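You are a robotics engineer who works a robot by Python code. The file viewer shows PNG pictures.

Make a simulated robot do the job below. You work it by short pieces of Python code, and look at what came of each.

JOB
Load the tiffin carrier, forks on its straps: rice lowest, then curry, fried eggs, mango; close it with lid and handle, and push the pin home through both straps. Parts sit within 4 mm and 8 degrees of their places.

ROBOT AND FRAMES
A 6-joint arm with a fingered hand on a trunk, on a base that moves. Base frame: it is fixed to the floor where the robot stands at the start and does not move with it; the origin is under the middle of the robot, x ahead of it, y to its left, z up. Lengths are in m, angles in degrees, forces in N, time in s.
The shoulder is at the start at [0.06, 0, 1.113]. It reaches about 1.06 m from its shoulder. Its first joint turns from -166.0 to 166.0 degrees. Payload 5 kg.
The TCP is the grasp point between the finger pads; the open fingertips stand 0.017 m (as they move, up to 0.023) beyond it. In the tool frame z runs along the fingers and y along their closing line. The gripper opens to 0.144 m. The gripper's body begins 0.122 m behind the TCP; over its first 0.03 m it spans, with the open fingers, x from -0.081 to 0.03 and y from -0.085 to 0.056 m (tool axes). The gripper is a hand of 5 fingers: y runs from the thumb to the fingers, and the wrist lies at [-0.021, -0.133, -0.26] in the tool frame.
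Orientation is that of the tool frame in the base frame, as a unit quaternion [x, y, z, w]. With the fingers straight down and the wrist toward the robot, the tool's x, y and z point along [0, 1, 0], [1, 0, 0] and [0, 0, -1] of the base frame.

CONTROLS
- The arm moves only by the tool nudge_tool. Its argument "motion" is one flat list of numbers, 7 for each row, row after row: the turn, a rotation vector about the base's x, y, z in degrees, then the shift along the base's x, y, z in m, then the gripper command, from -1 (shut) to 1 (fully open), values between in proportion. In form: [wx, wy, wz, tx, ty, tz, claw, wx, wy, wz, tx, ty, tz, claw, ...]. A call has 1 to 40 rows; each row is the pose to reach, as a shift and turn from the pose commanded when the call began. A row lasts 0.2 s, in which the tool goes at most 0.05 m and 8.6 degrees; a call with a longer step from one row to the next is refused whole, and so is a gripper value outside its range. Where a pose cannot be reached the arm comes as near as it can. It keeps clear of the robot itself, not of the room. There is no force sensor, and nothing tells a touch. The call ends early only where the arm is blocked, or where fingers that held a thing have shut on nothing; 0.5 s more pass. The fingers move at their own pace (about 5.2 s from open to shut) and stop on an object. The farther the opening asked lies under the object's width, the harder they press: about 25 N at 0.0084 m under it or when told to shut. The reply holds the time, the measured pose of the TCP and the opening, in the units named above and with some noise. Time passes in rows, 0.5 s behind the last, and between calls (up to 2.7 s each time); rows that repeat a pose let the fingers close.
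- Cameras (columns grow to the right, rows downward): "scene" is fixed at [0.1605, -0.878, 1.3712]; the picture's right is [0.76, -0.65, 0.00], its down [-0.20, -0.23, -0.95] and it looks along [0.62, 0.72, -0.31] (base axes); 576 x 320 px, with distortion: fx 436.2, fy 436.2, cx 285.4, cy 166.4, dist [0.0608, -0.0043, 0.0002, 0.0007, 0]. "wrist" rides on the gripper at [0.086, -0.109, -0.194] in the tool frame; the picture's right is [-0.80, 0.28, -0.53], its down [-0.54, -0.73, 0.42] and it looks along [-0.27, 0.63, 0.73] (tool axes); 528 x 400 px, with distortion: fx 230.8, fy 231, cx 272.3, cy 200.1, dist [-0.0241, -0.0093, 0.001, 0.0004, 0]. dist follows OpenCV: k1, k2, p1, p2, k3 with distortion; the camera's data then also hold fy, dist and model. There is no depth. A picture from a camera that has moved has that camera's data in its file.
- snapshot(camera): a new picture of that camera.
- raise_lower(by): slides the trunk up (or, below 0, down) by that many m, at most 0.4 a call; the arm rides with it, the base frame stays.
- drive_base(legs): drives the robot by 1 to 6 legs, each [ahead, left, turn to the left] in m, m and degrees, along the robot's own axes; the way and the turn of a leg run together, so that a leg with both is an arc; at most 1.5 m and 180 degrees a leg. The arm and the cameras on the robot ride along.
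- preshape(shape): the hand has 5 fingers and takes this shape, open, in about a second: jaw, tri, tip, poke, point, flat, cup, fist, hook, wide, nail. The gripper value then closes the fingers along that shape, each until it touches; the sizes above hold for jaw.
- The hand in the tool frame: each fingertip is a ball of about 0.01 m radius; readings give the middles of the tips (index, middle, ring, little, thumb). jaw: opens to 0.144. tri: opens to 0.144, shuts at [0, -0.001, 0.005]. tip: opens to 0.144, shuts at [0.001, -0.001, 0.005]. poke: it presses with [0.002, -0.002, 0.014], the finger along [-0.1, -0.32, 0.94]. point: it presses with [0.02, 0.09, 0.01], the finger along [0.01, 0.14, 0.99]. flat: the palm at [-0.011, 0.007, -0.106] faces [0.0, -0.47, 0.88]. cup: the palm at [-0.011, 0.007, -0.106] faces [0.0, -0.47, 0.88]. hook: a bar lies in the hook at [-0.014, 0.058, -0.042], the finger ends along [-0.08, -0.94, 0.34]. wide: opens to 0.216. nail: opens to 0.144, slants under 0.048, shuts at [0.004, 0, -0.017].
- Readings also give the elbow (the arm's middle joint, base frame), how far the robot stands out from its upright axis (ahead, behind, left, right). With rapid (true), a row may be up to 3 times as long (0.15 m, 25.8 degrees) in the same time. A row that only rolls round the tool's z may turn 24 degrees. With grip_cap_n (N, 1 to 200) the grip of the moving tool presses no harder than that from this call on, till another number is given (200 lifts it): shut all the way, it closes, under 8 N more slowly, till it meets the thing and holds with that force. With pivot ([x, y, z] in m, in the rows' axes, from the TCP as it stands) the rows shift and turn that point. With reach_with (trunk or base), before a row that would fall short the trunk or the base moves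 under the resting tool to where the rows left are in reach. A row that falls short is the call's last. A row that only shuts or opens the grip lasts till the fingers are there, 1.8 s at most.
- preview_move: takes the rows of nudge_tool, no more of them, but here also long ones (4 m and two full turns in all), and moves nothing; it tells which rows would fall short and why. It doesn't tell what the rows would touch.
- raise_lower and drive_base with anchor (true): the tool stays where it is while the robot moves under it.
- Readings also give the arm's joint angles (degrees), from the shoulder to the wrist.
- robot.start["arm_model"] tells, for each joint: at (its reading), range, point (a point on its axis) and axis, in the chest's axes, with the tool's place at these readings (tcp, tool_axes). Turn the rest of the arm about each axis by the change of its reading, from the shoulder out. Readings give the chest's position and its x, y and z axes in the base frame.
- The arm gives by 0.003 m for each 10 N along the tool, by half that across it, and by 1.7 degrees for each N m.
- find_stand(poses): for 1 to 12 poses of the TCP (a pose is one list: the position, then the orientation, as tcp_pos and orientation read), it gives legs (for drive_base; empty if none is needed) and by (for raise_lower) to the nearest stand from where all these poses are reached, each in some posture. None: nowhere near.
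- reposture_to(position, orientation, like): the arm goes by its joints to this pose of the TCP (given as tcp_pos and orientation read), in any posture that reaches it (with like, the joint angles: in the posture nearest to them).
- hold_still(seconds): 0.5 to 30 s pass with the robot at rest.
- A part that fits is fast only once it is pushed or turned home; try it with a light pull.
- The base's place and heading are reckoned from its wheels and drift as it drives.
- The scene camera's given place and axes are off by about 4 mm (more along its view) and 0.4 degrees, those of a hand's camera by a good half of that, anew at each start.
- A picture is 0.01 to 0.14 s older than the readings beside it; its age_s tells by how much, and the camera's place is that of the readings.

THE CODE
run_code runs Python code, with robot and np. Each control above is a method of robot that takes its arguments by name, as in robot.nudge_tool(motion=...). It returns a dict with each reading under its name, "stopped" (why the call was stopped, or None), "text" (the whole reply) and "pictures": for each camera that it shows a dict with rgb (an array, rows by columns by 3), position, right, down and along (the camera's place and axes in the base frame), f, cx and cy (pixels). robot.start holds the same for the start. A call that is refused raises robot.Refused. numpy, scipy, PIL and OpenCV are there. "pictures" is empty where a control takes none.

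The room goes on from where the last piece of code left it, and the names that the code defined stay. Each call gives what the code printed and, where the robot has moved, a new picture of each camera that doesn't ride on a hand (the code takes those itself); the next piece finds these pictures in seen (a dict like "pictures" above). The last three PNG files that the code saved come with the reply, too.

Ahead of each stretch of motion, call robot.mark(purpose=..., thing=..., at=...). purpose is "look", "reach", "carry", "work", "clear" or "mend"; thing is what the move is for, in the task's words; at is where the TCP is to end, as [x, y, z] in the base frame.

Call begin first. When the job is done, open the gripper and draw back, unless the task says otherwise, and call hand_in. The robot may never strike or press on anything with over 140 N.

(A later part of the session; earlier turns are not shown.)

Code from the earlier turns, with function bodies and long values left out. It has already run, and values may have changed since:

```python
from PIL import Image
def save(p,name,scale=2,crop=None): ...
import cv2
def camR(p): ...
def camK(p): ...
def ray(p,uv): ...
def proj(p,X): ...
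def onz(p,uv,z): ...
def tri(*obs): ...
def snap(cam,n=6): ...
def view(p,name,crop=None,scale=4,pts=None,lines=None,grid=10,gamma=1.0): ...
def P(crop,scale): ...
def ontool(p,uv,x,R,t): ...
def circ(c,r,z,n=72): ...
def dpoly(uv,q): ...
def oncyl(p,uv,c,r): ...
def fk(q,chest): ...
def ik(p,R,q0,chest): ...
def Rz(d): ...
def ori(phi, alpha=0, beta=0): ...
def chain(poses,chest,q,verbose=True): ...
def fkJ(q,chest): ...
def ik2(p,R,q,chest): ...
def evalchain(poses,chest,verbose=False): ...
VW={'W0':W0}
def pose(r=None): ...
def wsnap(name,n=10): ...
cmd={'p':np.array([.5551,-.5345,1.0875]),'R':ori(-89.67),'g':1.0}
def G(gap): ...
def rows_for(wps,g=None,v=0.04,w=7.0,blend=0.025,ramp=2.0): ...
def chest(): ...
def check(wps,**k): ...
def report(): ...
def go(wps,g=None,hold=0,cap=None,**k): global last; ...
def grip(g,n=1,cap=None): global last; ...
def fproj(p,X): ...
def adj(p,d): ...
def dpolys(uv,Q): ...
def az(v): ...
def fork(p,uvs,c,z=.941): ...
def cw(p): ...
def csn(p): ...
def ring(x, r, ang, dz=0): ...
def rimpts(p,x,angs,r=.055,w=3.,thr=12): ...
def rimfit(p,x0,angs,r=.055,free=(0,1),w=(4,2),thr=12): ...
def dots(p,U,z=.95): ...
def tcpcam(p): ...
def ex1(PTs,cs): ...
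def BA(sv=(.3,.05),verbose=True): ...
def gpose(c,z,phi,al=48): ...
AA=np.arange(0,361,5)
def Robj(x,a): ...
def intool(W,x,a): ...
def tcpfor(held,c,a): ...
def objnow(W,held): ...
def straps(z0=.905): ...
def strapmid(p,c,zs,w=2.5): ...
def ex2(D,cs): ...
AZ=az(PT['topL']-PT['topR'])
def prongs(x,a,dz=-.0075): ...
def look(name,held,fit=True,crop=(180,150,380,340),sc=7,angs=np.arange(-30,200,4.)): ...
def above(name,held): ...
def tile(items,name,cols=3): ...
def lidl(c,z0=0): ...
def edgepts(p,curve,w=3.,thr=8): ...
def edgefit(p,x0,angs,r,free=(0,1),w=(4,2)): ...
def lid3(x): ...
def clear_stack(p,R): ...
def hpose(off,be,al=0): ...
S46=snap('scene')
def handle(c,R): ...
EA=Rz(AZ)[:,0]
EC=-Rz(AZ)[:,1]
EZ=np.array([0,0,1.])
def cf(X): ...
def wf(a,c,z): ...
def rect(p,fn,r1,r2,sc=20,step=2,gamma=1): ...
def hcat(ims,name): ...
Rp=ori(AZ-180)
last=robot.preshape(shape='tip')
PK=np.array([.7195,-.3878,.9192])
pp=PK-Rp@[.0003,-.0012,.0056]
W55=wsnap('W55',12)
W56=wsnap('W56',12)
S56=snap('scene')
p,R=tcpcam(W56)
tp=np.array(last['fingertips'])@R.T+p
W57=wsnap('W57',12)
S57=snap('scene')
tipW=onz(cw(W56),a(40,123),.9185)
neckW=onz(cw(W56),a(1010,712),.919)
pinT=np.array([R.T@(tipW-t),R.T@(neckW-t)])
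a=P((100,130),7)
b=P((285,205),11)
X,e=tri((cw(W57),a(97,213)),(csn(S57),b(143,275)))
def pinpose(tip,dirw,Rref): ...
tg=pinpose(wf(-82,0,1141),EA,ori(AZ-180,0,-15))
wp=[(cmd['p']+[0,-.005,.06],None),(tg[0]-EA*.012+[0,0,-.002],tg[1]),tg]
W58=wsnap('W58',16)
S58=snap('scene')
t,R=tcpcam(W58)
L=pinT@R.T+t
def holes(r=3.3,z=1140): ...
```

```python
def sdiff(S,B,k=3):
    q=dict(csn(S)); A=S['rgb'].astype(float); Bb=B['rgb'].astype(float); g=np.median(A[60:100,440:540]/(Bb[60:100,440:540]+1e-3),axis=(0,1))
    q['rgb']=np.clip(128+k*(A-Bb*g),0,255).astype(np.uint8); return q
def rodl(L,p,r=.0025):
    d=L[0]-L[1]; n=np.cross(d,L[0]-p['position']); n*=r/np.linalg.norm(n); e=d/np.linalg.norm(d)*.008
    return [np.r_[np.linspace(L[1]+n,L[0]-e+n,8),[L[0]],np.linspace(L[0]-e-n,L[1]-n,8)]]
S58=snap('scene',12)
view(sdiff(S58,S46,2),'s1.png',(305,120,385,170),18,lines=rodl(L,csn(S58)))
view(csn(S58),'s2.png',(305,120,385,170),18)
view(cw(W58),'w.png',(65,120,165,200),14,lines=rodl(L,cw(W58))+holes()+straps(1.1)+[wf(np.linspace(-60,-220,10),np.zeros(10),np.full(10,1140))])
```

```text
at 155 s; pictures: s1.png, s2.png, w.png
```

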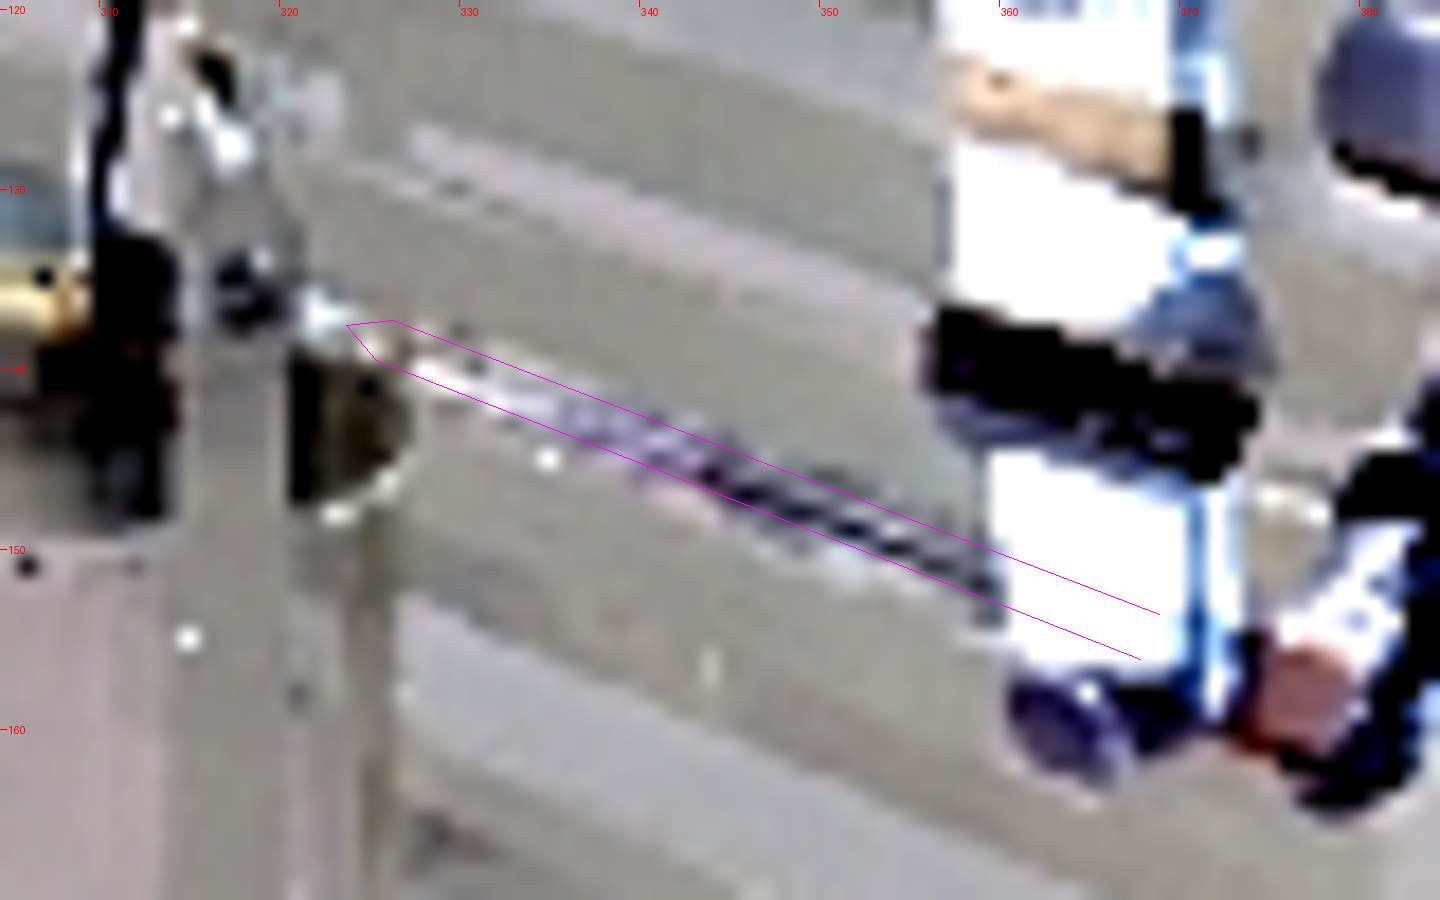

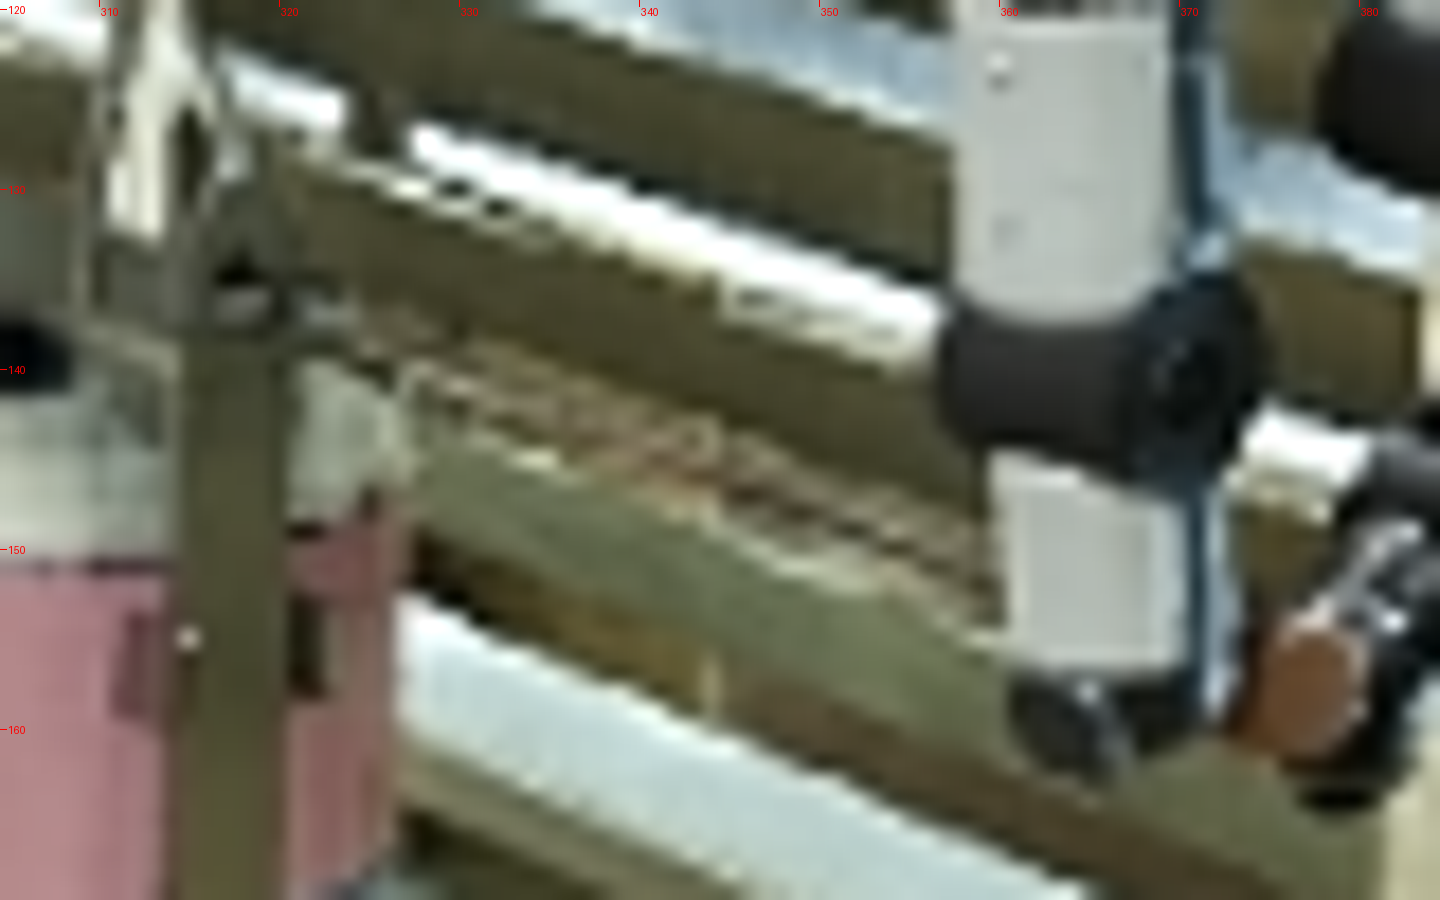

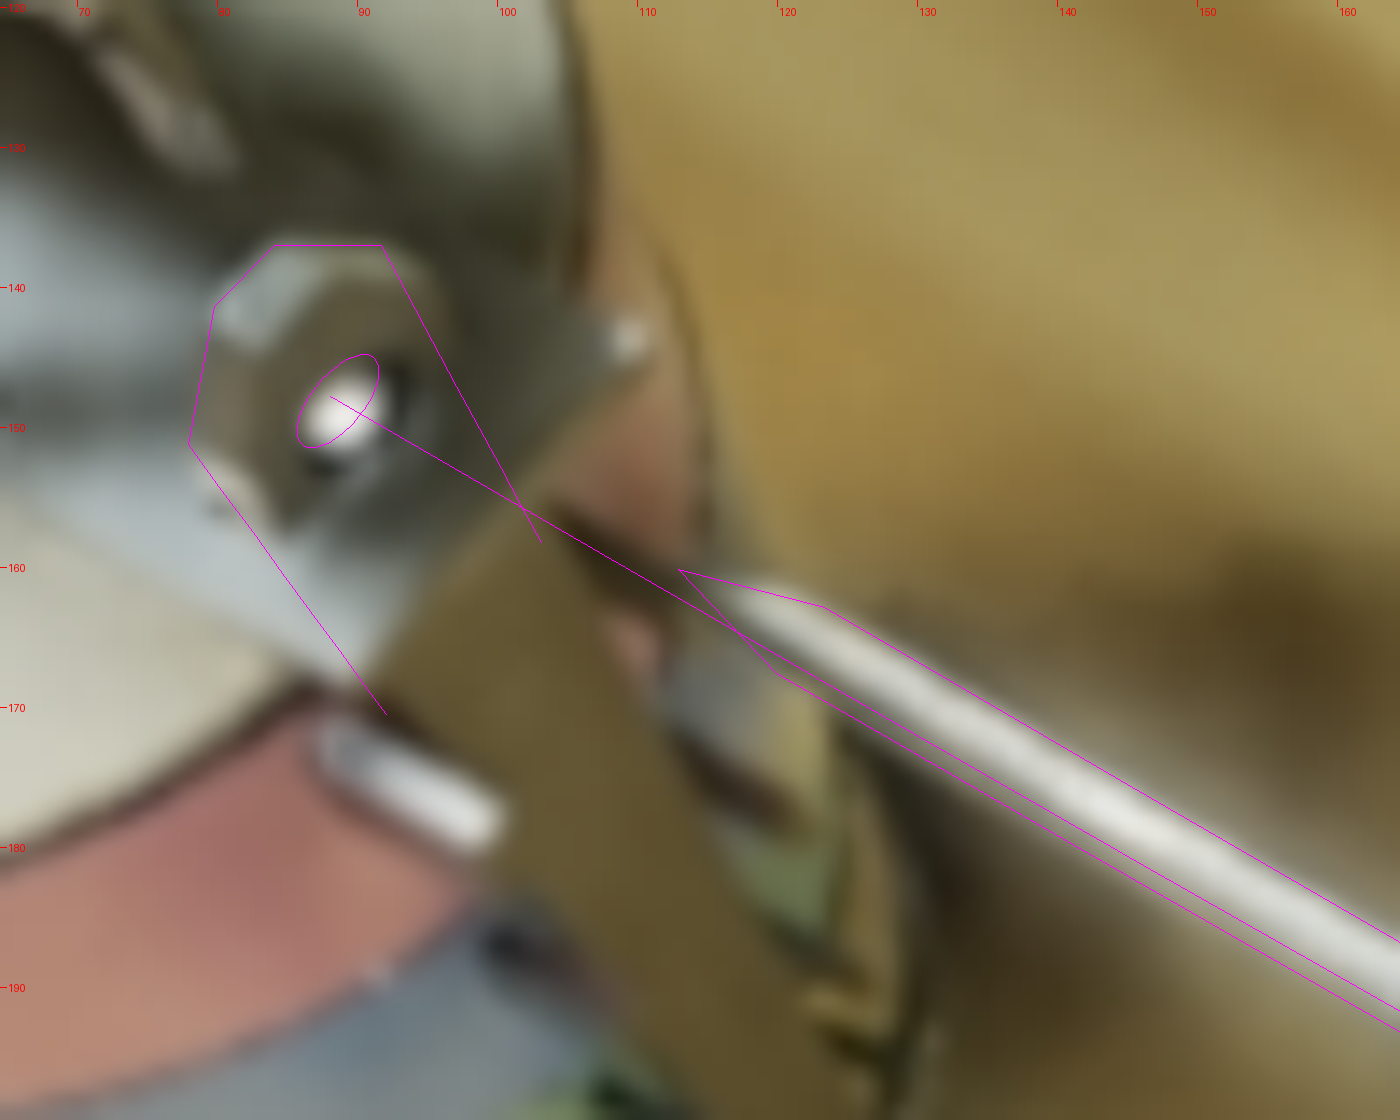

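```python
robot.mark(purpose='work',thing='pin',at=(wf(-78,0,1145)).tolist())
p=cmd['p']-EC*.0012+EZ*.0011
go([(p+EA*.005,None),(p+EA*.017,None)],v=.005,blend=.001)
def pinlook(name,crop=(65,120,165,200),sc=14):
    W=wsnap(name,16); S=snap('scene',10); t,R=tcpcam(W); L=pinT@R.T+t; print(cf(L))
    view(cw(W),'w.png',crop,sc); view(cw(W),'w1.png',crop,sc*.7,lines=rodl(L,cw(W))+holes())
    view(sdiff(S,S58,2),'s1.png',(280,115,380,170),14,lines=rodl(L,csn(S))+holes())
    return W,S,L
W59,S59,L=pinlook('W59')
```

```text
t 156.0 stop None tcp [ 0.7861 -0.3785  1.1458] err mm [ 1.7  0.6 -0.4] rot [-0.04 -0.   -0.14] gap 0.015 q [31.0, 6.6, 0.0, 73.2, -21.0, 95.1, -46.5] chest 0.9733
[[ -64.8123    0.3544 1140.3069]
 [-211.9174   -0.2764 1140.6667]]
at 156 s; pictures: scene, w.png, w1.png, s1.png
```

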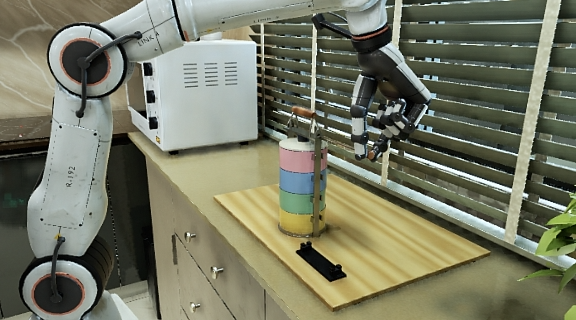

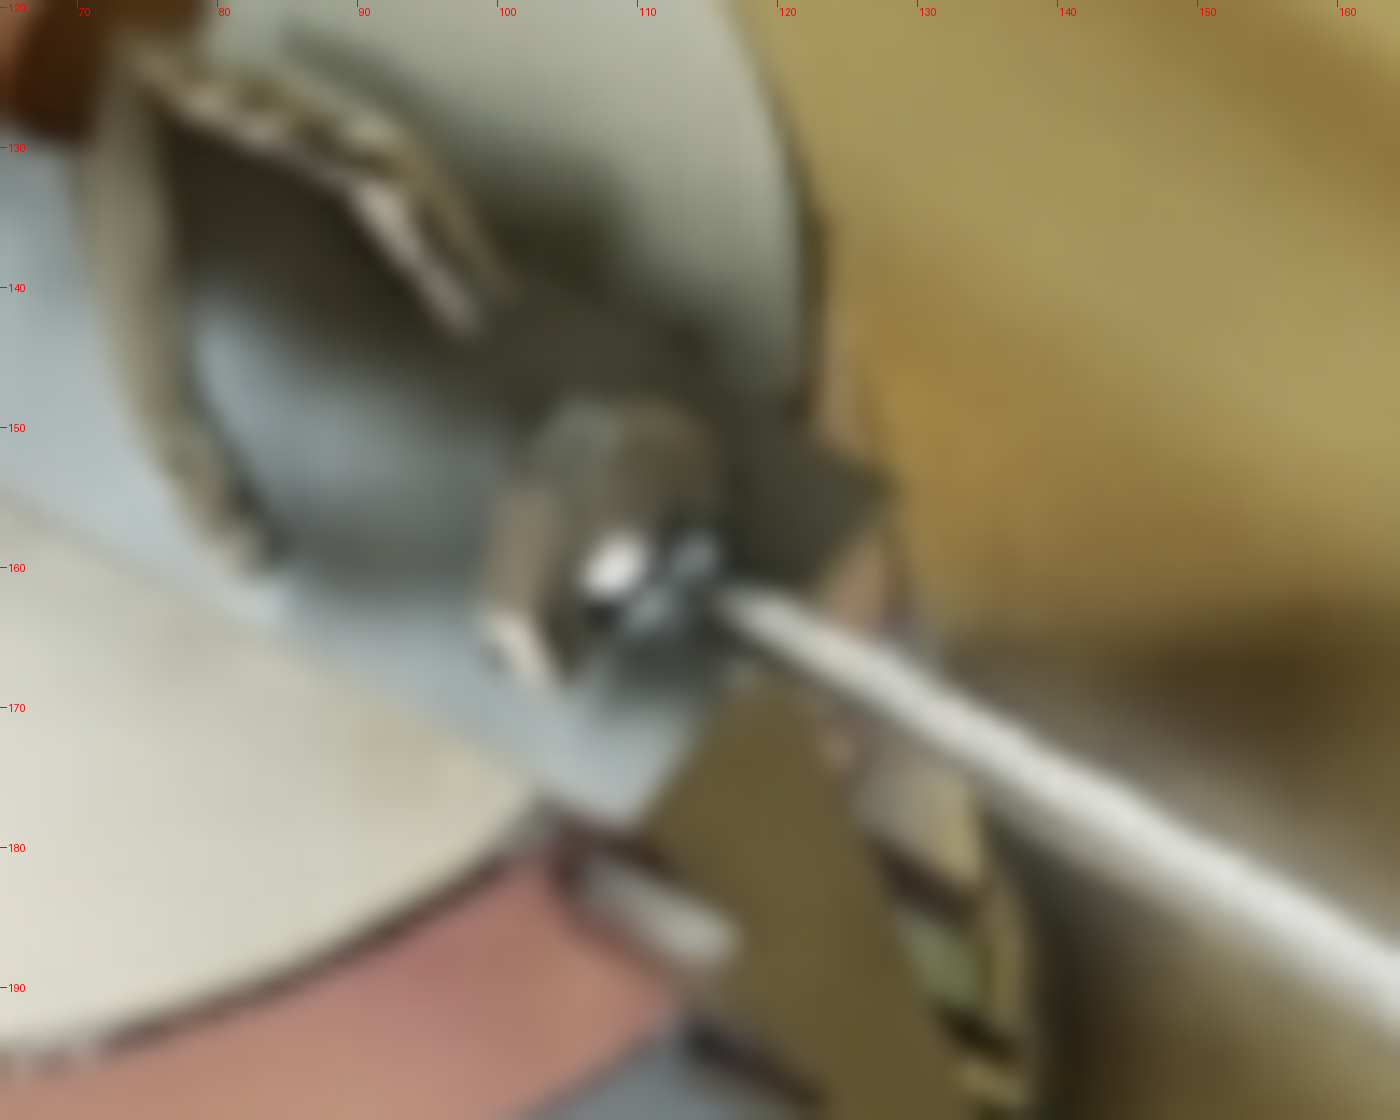

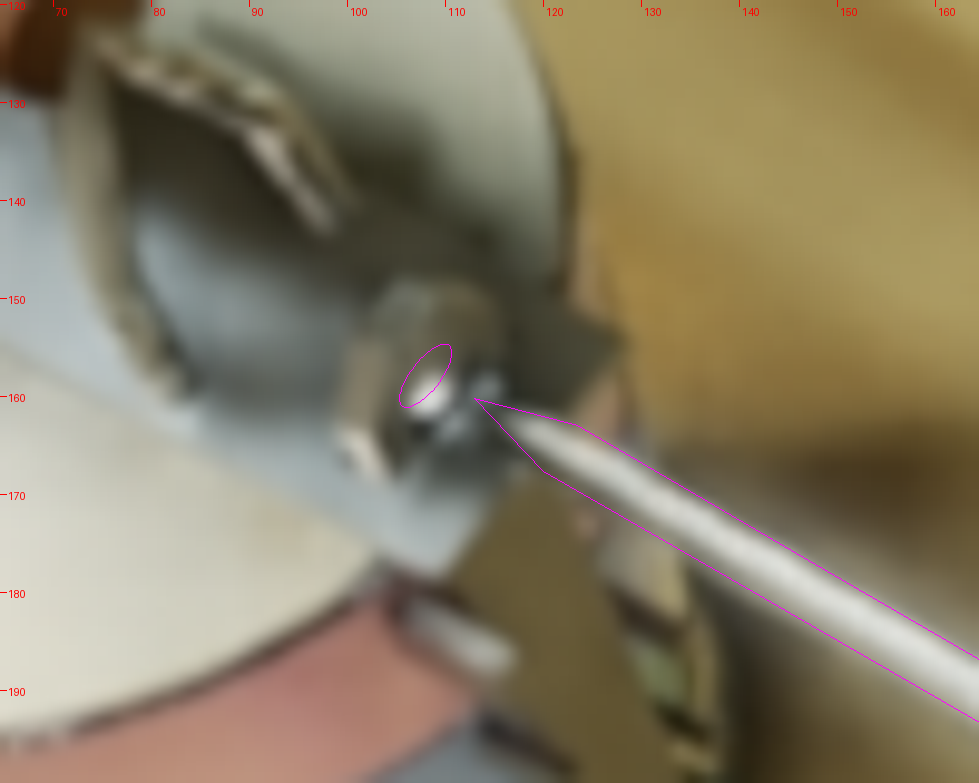

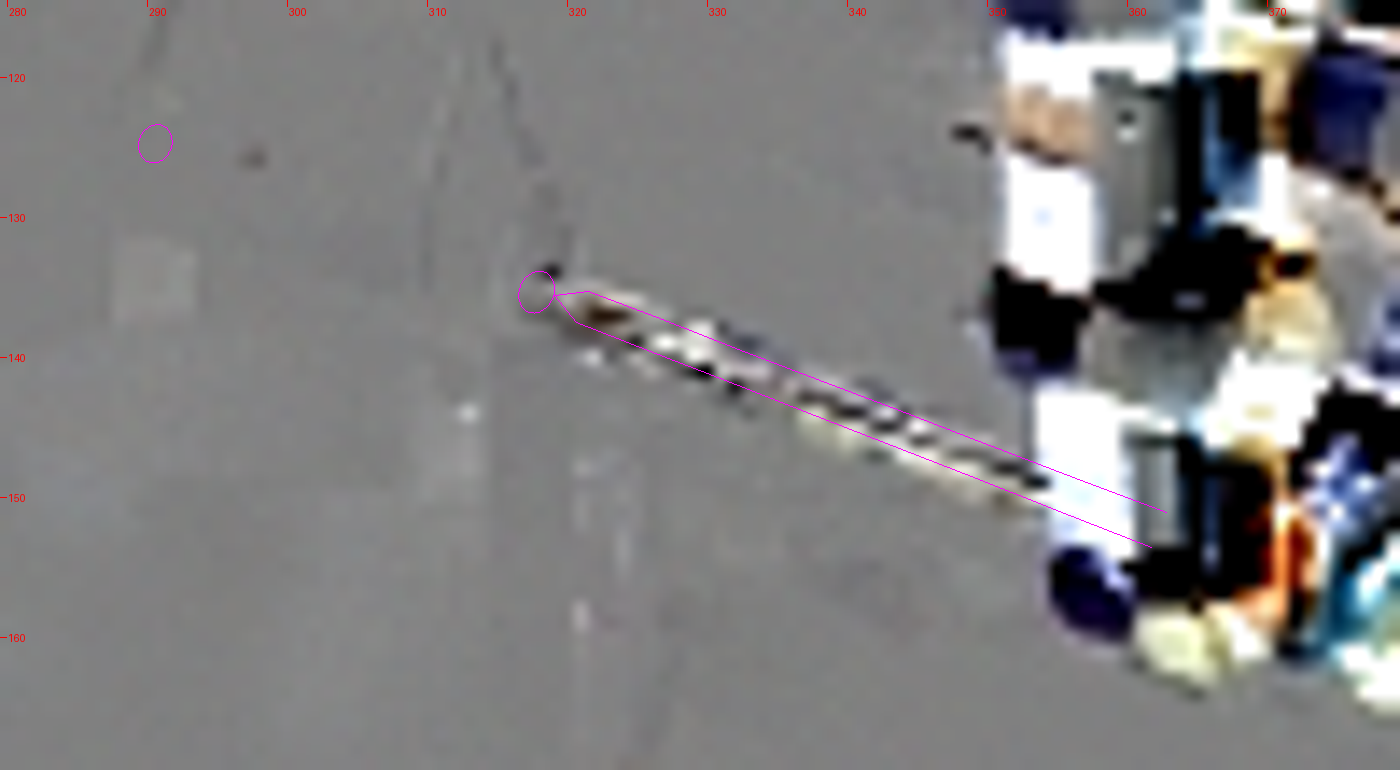

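```python
p=cmd['p']-EC*.0008
go([(p+EA*.002,None),(p+EA*.024,None)],v=.004,blend=.001)
W60,S60,L=pinlook('W60',crop=(80,125,180,205))
```

```text
t 158.0 stop None tcp [ 0.7908 -0.3558  1.1463] err mm [ 2.6 -0.4  0.1] rot [-0.09  0.08  0.03] gap 0.015 q [28.3, 5.4, 0.0, 74.6, -21.7, 94.6, -43.7] chest 0.9733
[[ -40.8086    0.0555 1140.3787]
 [-187.9152   -0.1662 1140.5337]]
at 158 s; pictures: scene, w.png, w1.png, s1.png
```

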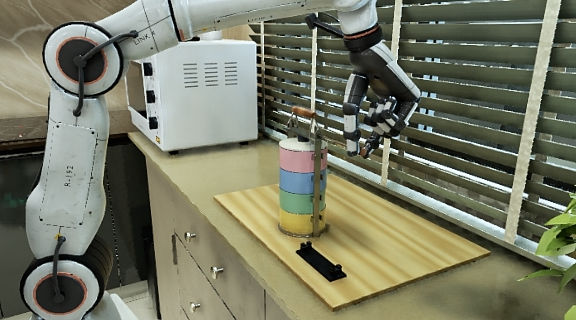

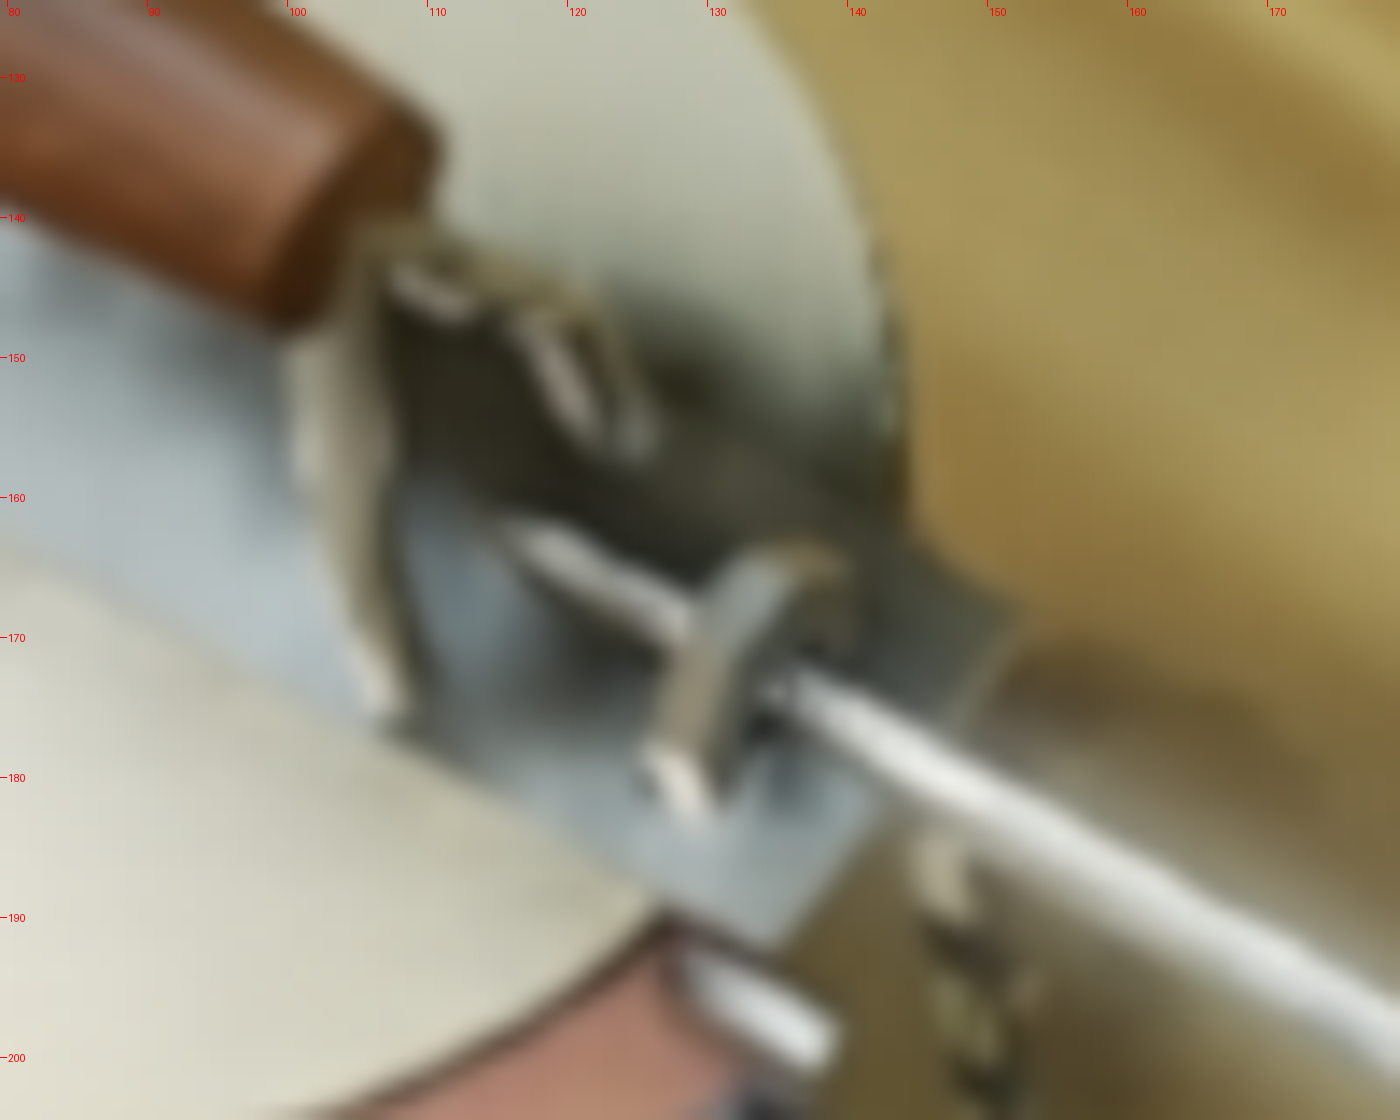

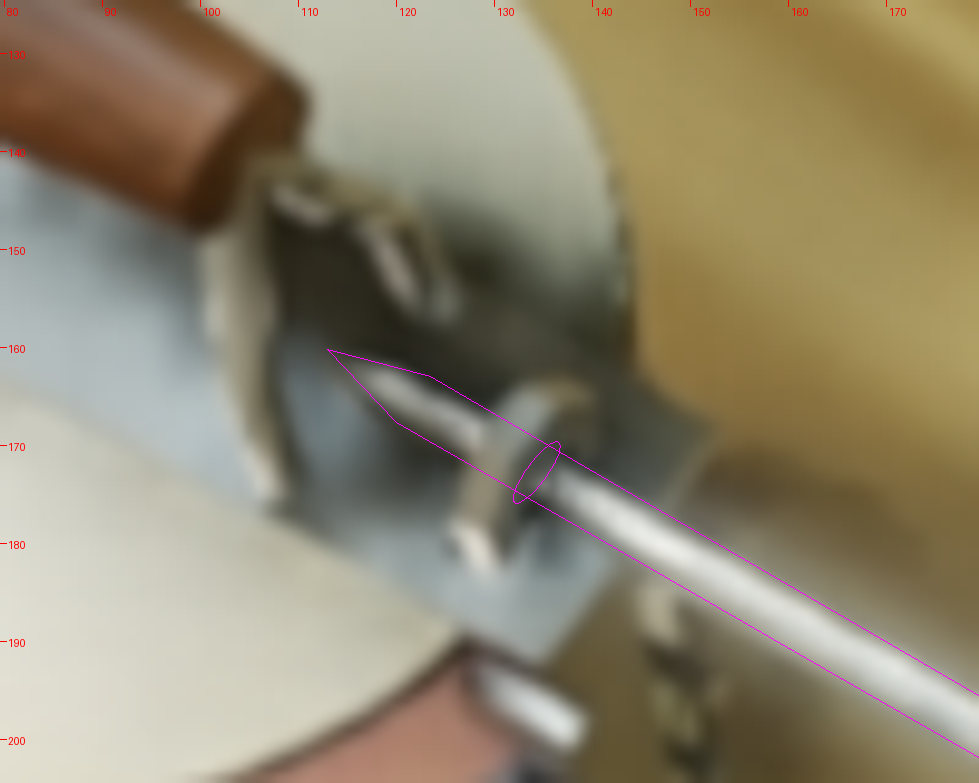

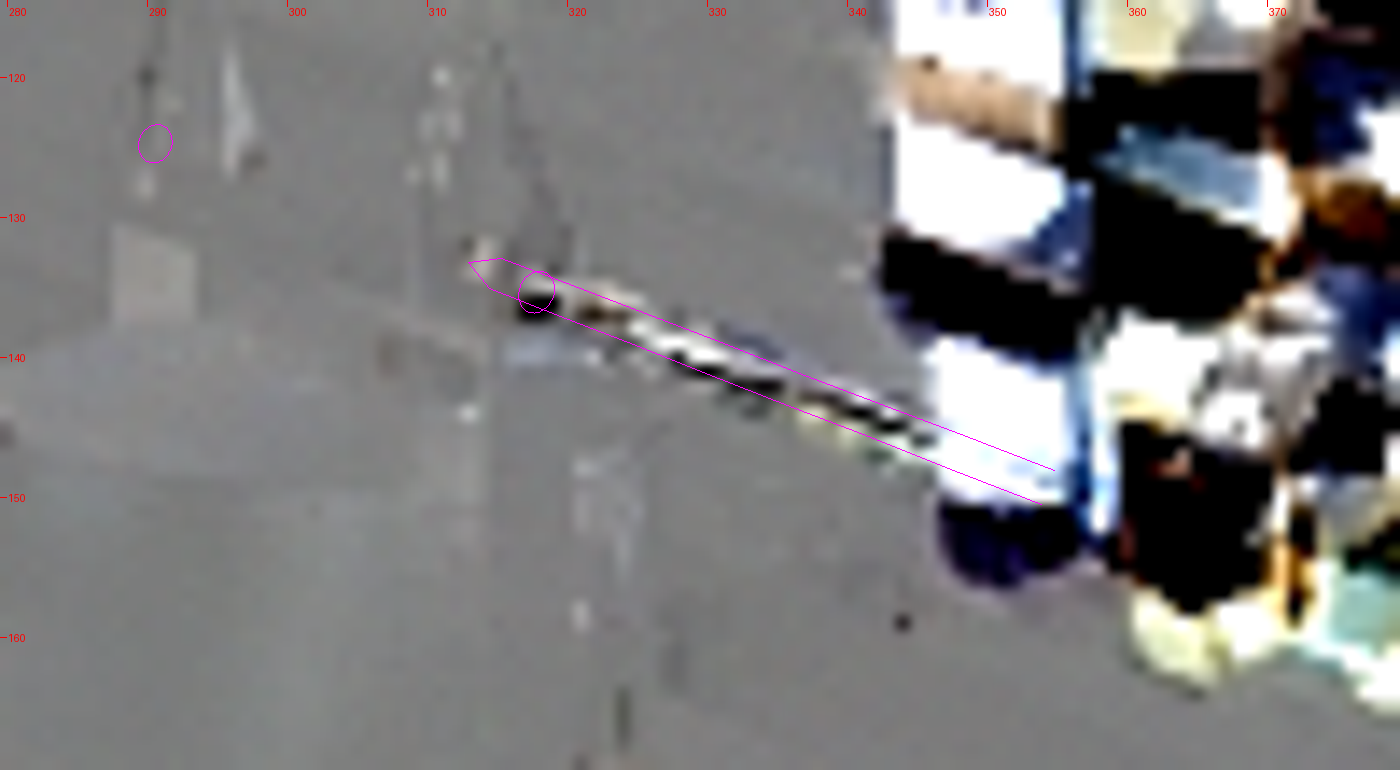

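```python
go([(cmd['p']+EA*.093,None)],v=.009)
W61,S61,L=pinlook('W61',crop=(75,120,175,200))
view(cw(W61),'w1.png',(70,110,290,280),6,lines=rodl(L,cw(W61))+holes())
```

```text
t 161.5 stop None tcp [ 0.8074 -0.2638  1.1451] err mm [ 1.3  0.3 -1.1] rot [-0.13  0.09 -0.29] gap 0.0137 q [16.8, 2.1, 0.0, 78.4, -25.3, 92.6, -31.2] chest 0.9733
[[  52.0994   -0.416  1141.3148]
 [ -95.0053   -1.0255 1141.8471]]
at 162 s; pictures: scene, w.png, s1.png, w1.png
```

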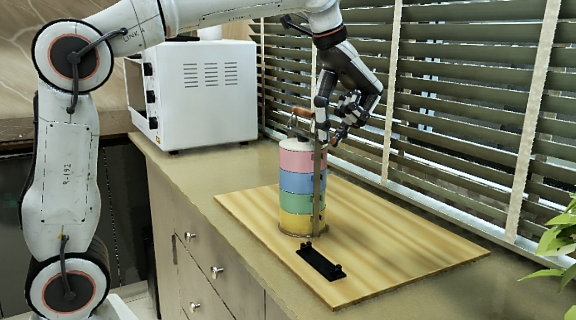

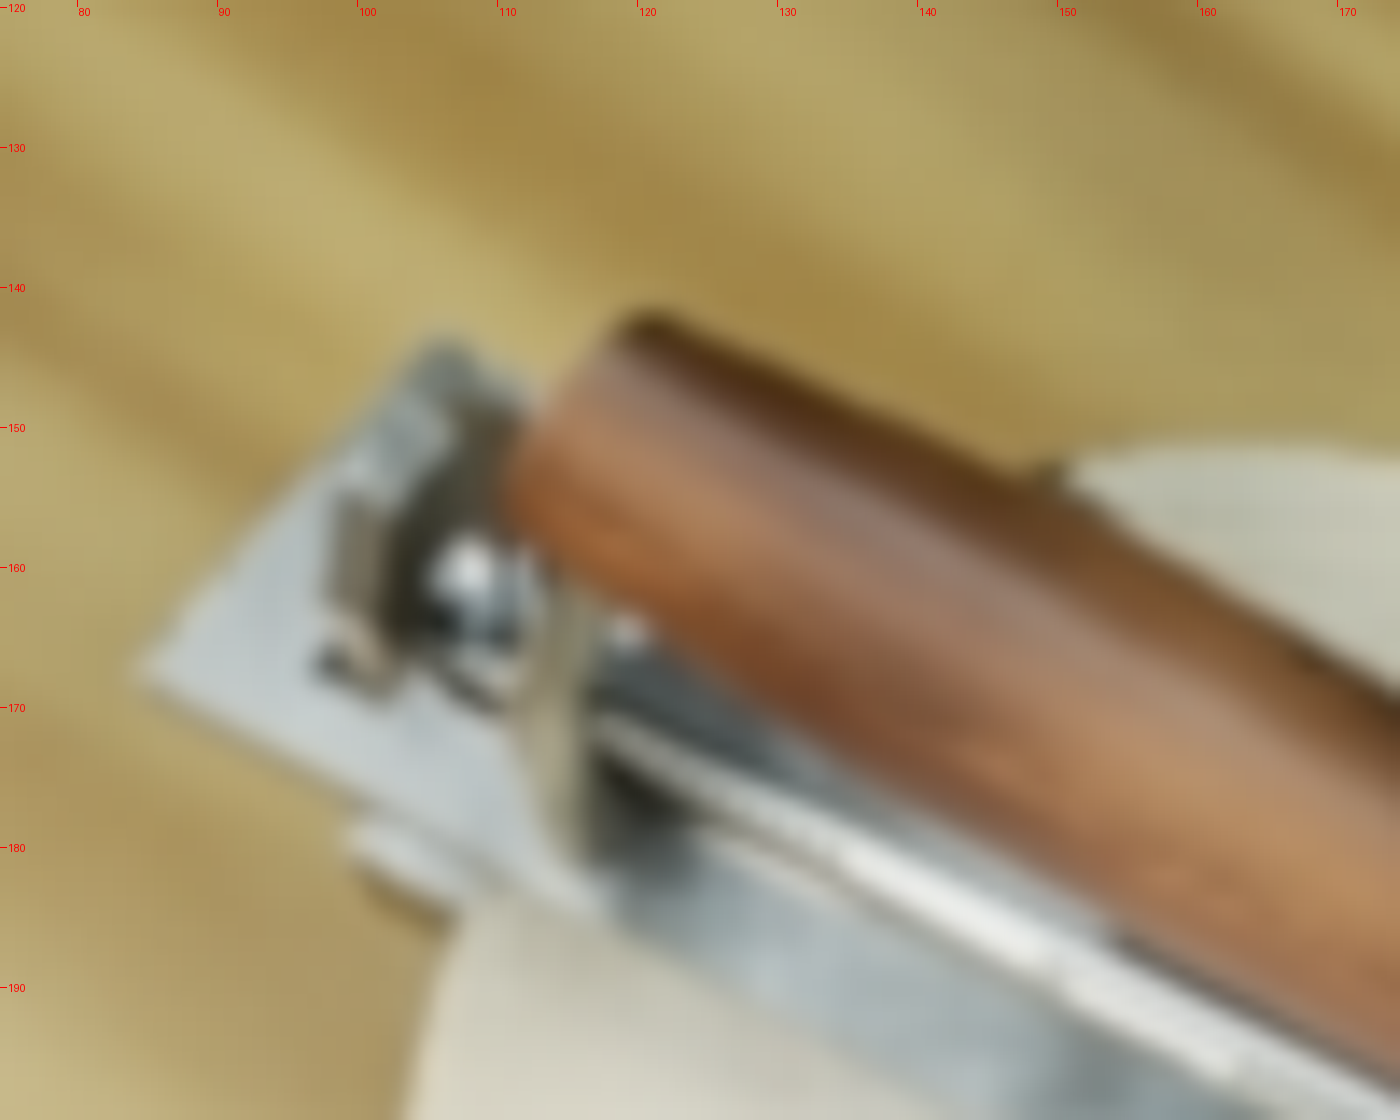

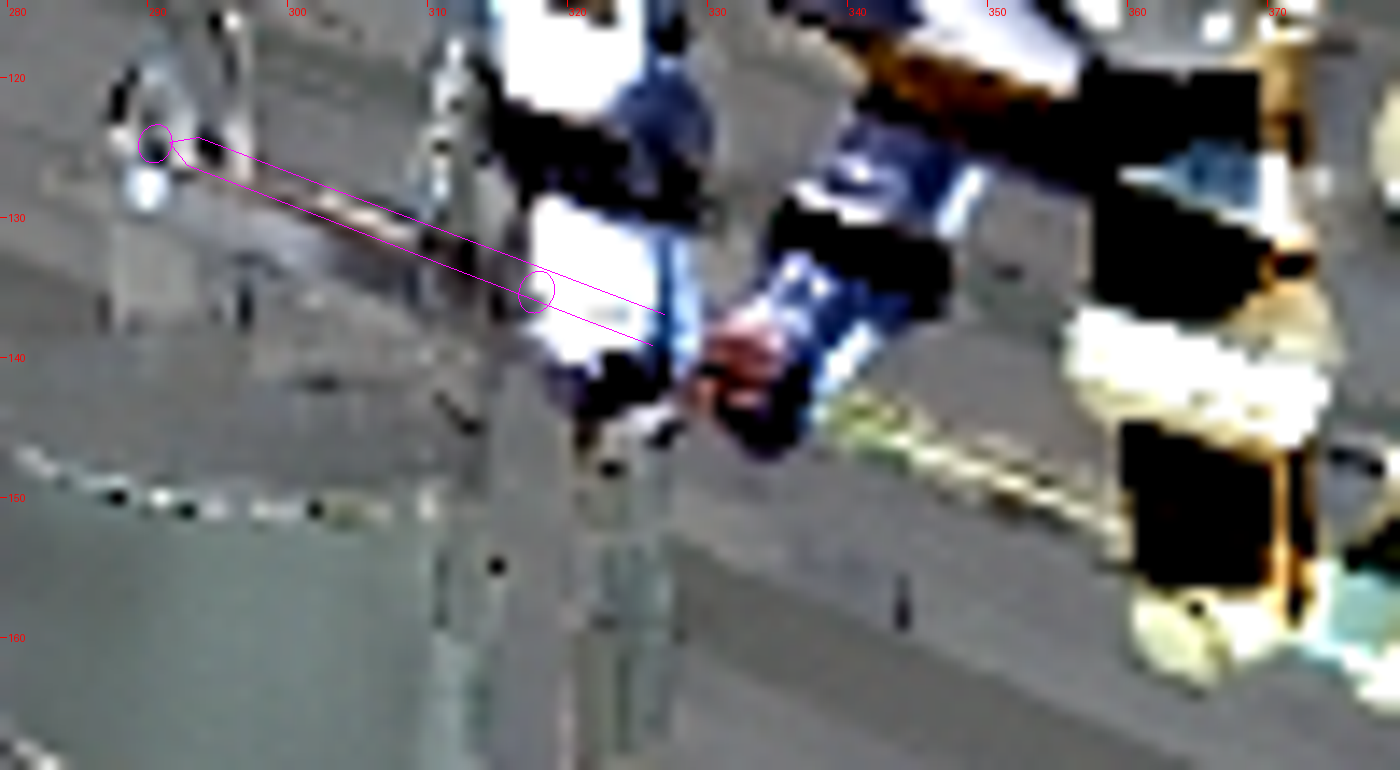

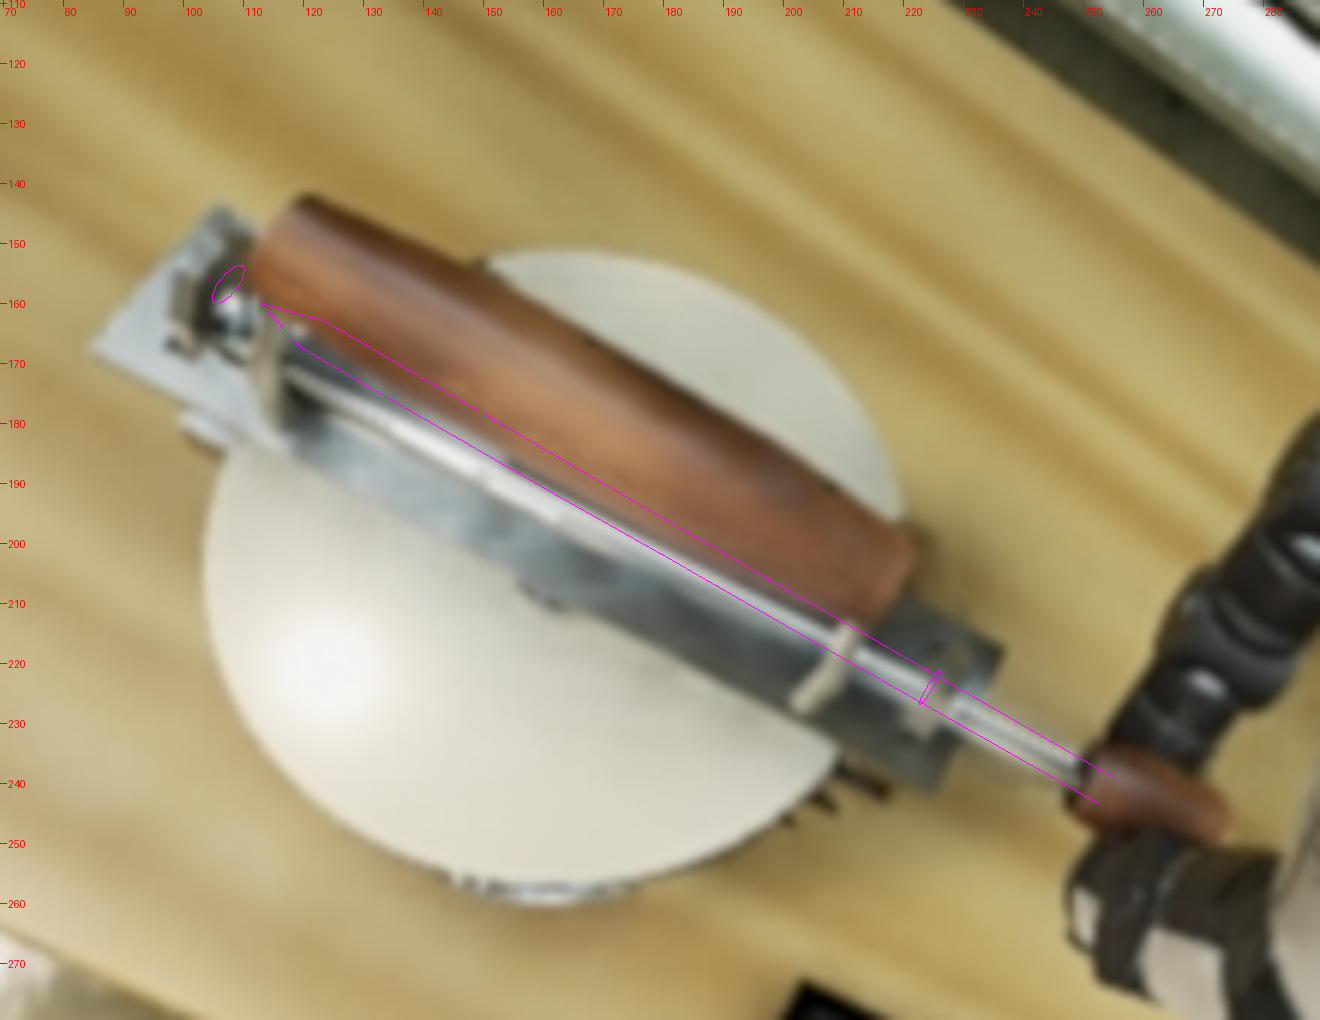

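```python
print(cmd)
W62=wsnap('w62',8)
S62=snap('scene',8)
print(W62.keys())
view(cw(W62),'w.png',(0,0,528,400),2)
view(cw(W62),'w1.png',(70,120,170,200),10)
```

```text
{'p': array([ 0.8061, -0.2641,  1.1462]), 'R': array([[ 0.2156,  0.9443, -0.2487],
       [ 0.9763, -0.2032,  0.075 ],
       [ 0.0203, -0.259 , -0.9657]]), 'g': -0.9444444444444444}
dict_keys(['position', 'right', 'down', 'along', 'f', 'cx', 'cy', 'fy', 'dist', 'model', 'age_s', 'rgb', 'sd', 'tcp'])
at 162 s; pictures: w.png, w1.png
```

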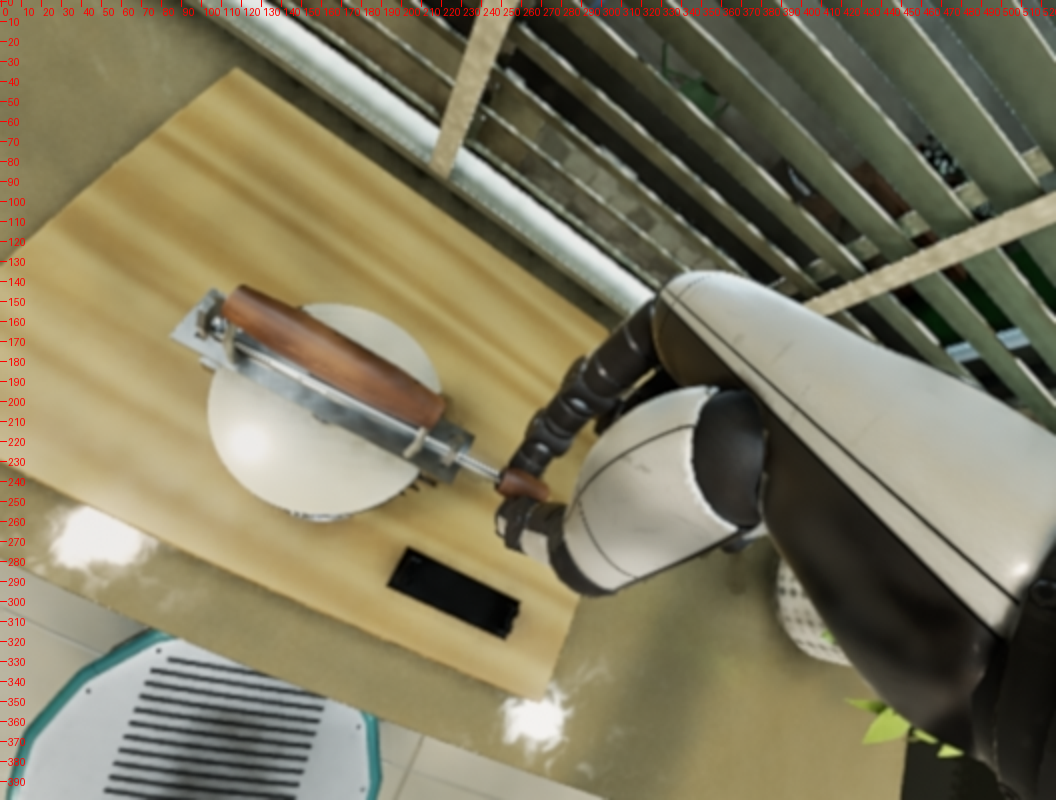

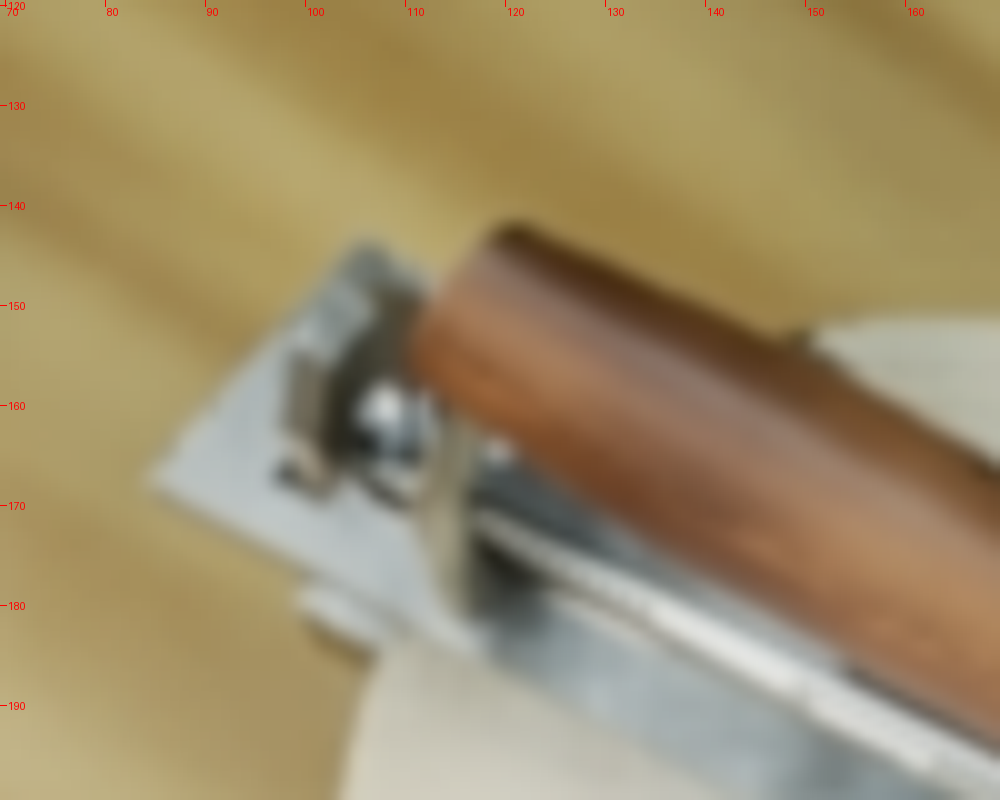

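```python
print(list(VW.keys())[-8:])
ks=list(VW.keys())[-5:]
ims=[]
for k in ks:
    W=VW[k]; t,R=tcpcam(W); L=pinT@R.T+t; print(k,cf(L).round(1),cf(cw(W)['position']).round(1))
    ims.append(rect(cw(W),lambda U,V:wf(U,V,0*U+1140),(80,-130),(20,-22),sc=7,step=10))
H=sum(i.height for i in ims); im=Image.new('RGB',(ims[0].width,H)); y=0
for i in ims: im.paste(i,(0,y)); y+=i.height
im.save('r.png')
```

```text
['W55', 'W56', 'W57', 'W58', 'W59', 'W60', 'W61', 'w62']
W58 [[ -80.8    1.7 1139.4]
 [-227.9    1.2 1139.7]] [-159.2  -53.  1363.2]
W59 [[ -64.8    0.4 1140.3]
 [-211.9   -0.3 1140.7]] [-143.   -54.2 1364.2]
W60 [[ -40.8    0.1 1140.4]
 [-187.9   -0.2 1140.5]] [-119.4  -54.1 1364.2]
W61 [[  52.1   -0.4 1141.3]
 [ -95.    -1.  1141.8]] [ -25.8  -55.4 1365.2]
w62 [[  52.1   -0.4 1141.3]
 [ -95.    -1.  1141.8]] [ -25.8  -55.4 1365.2]
at 162 s; pictures: r.png
```

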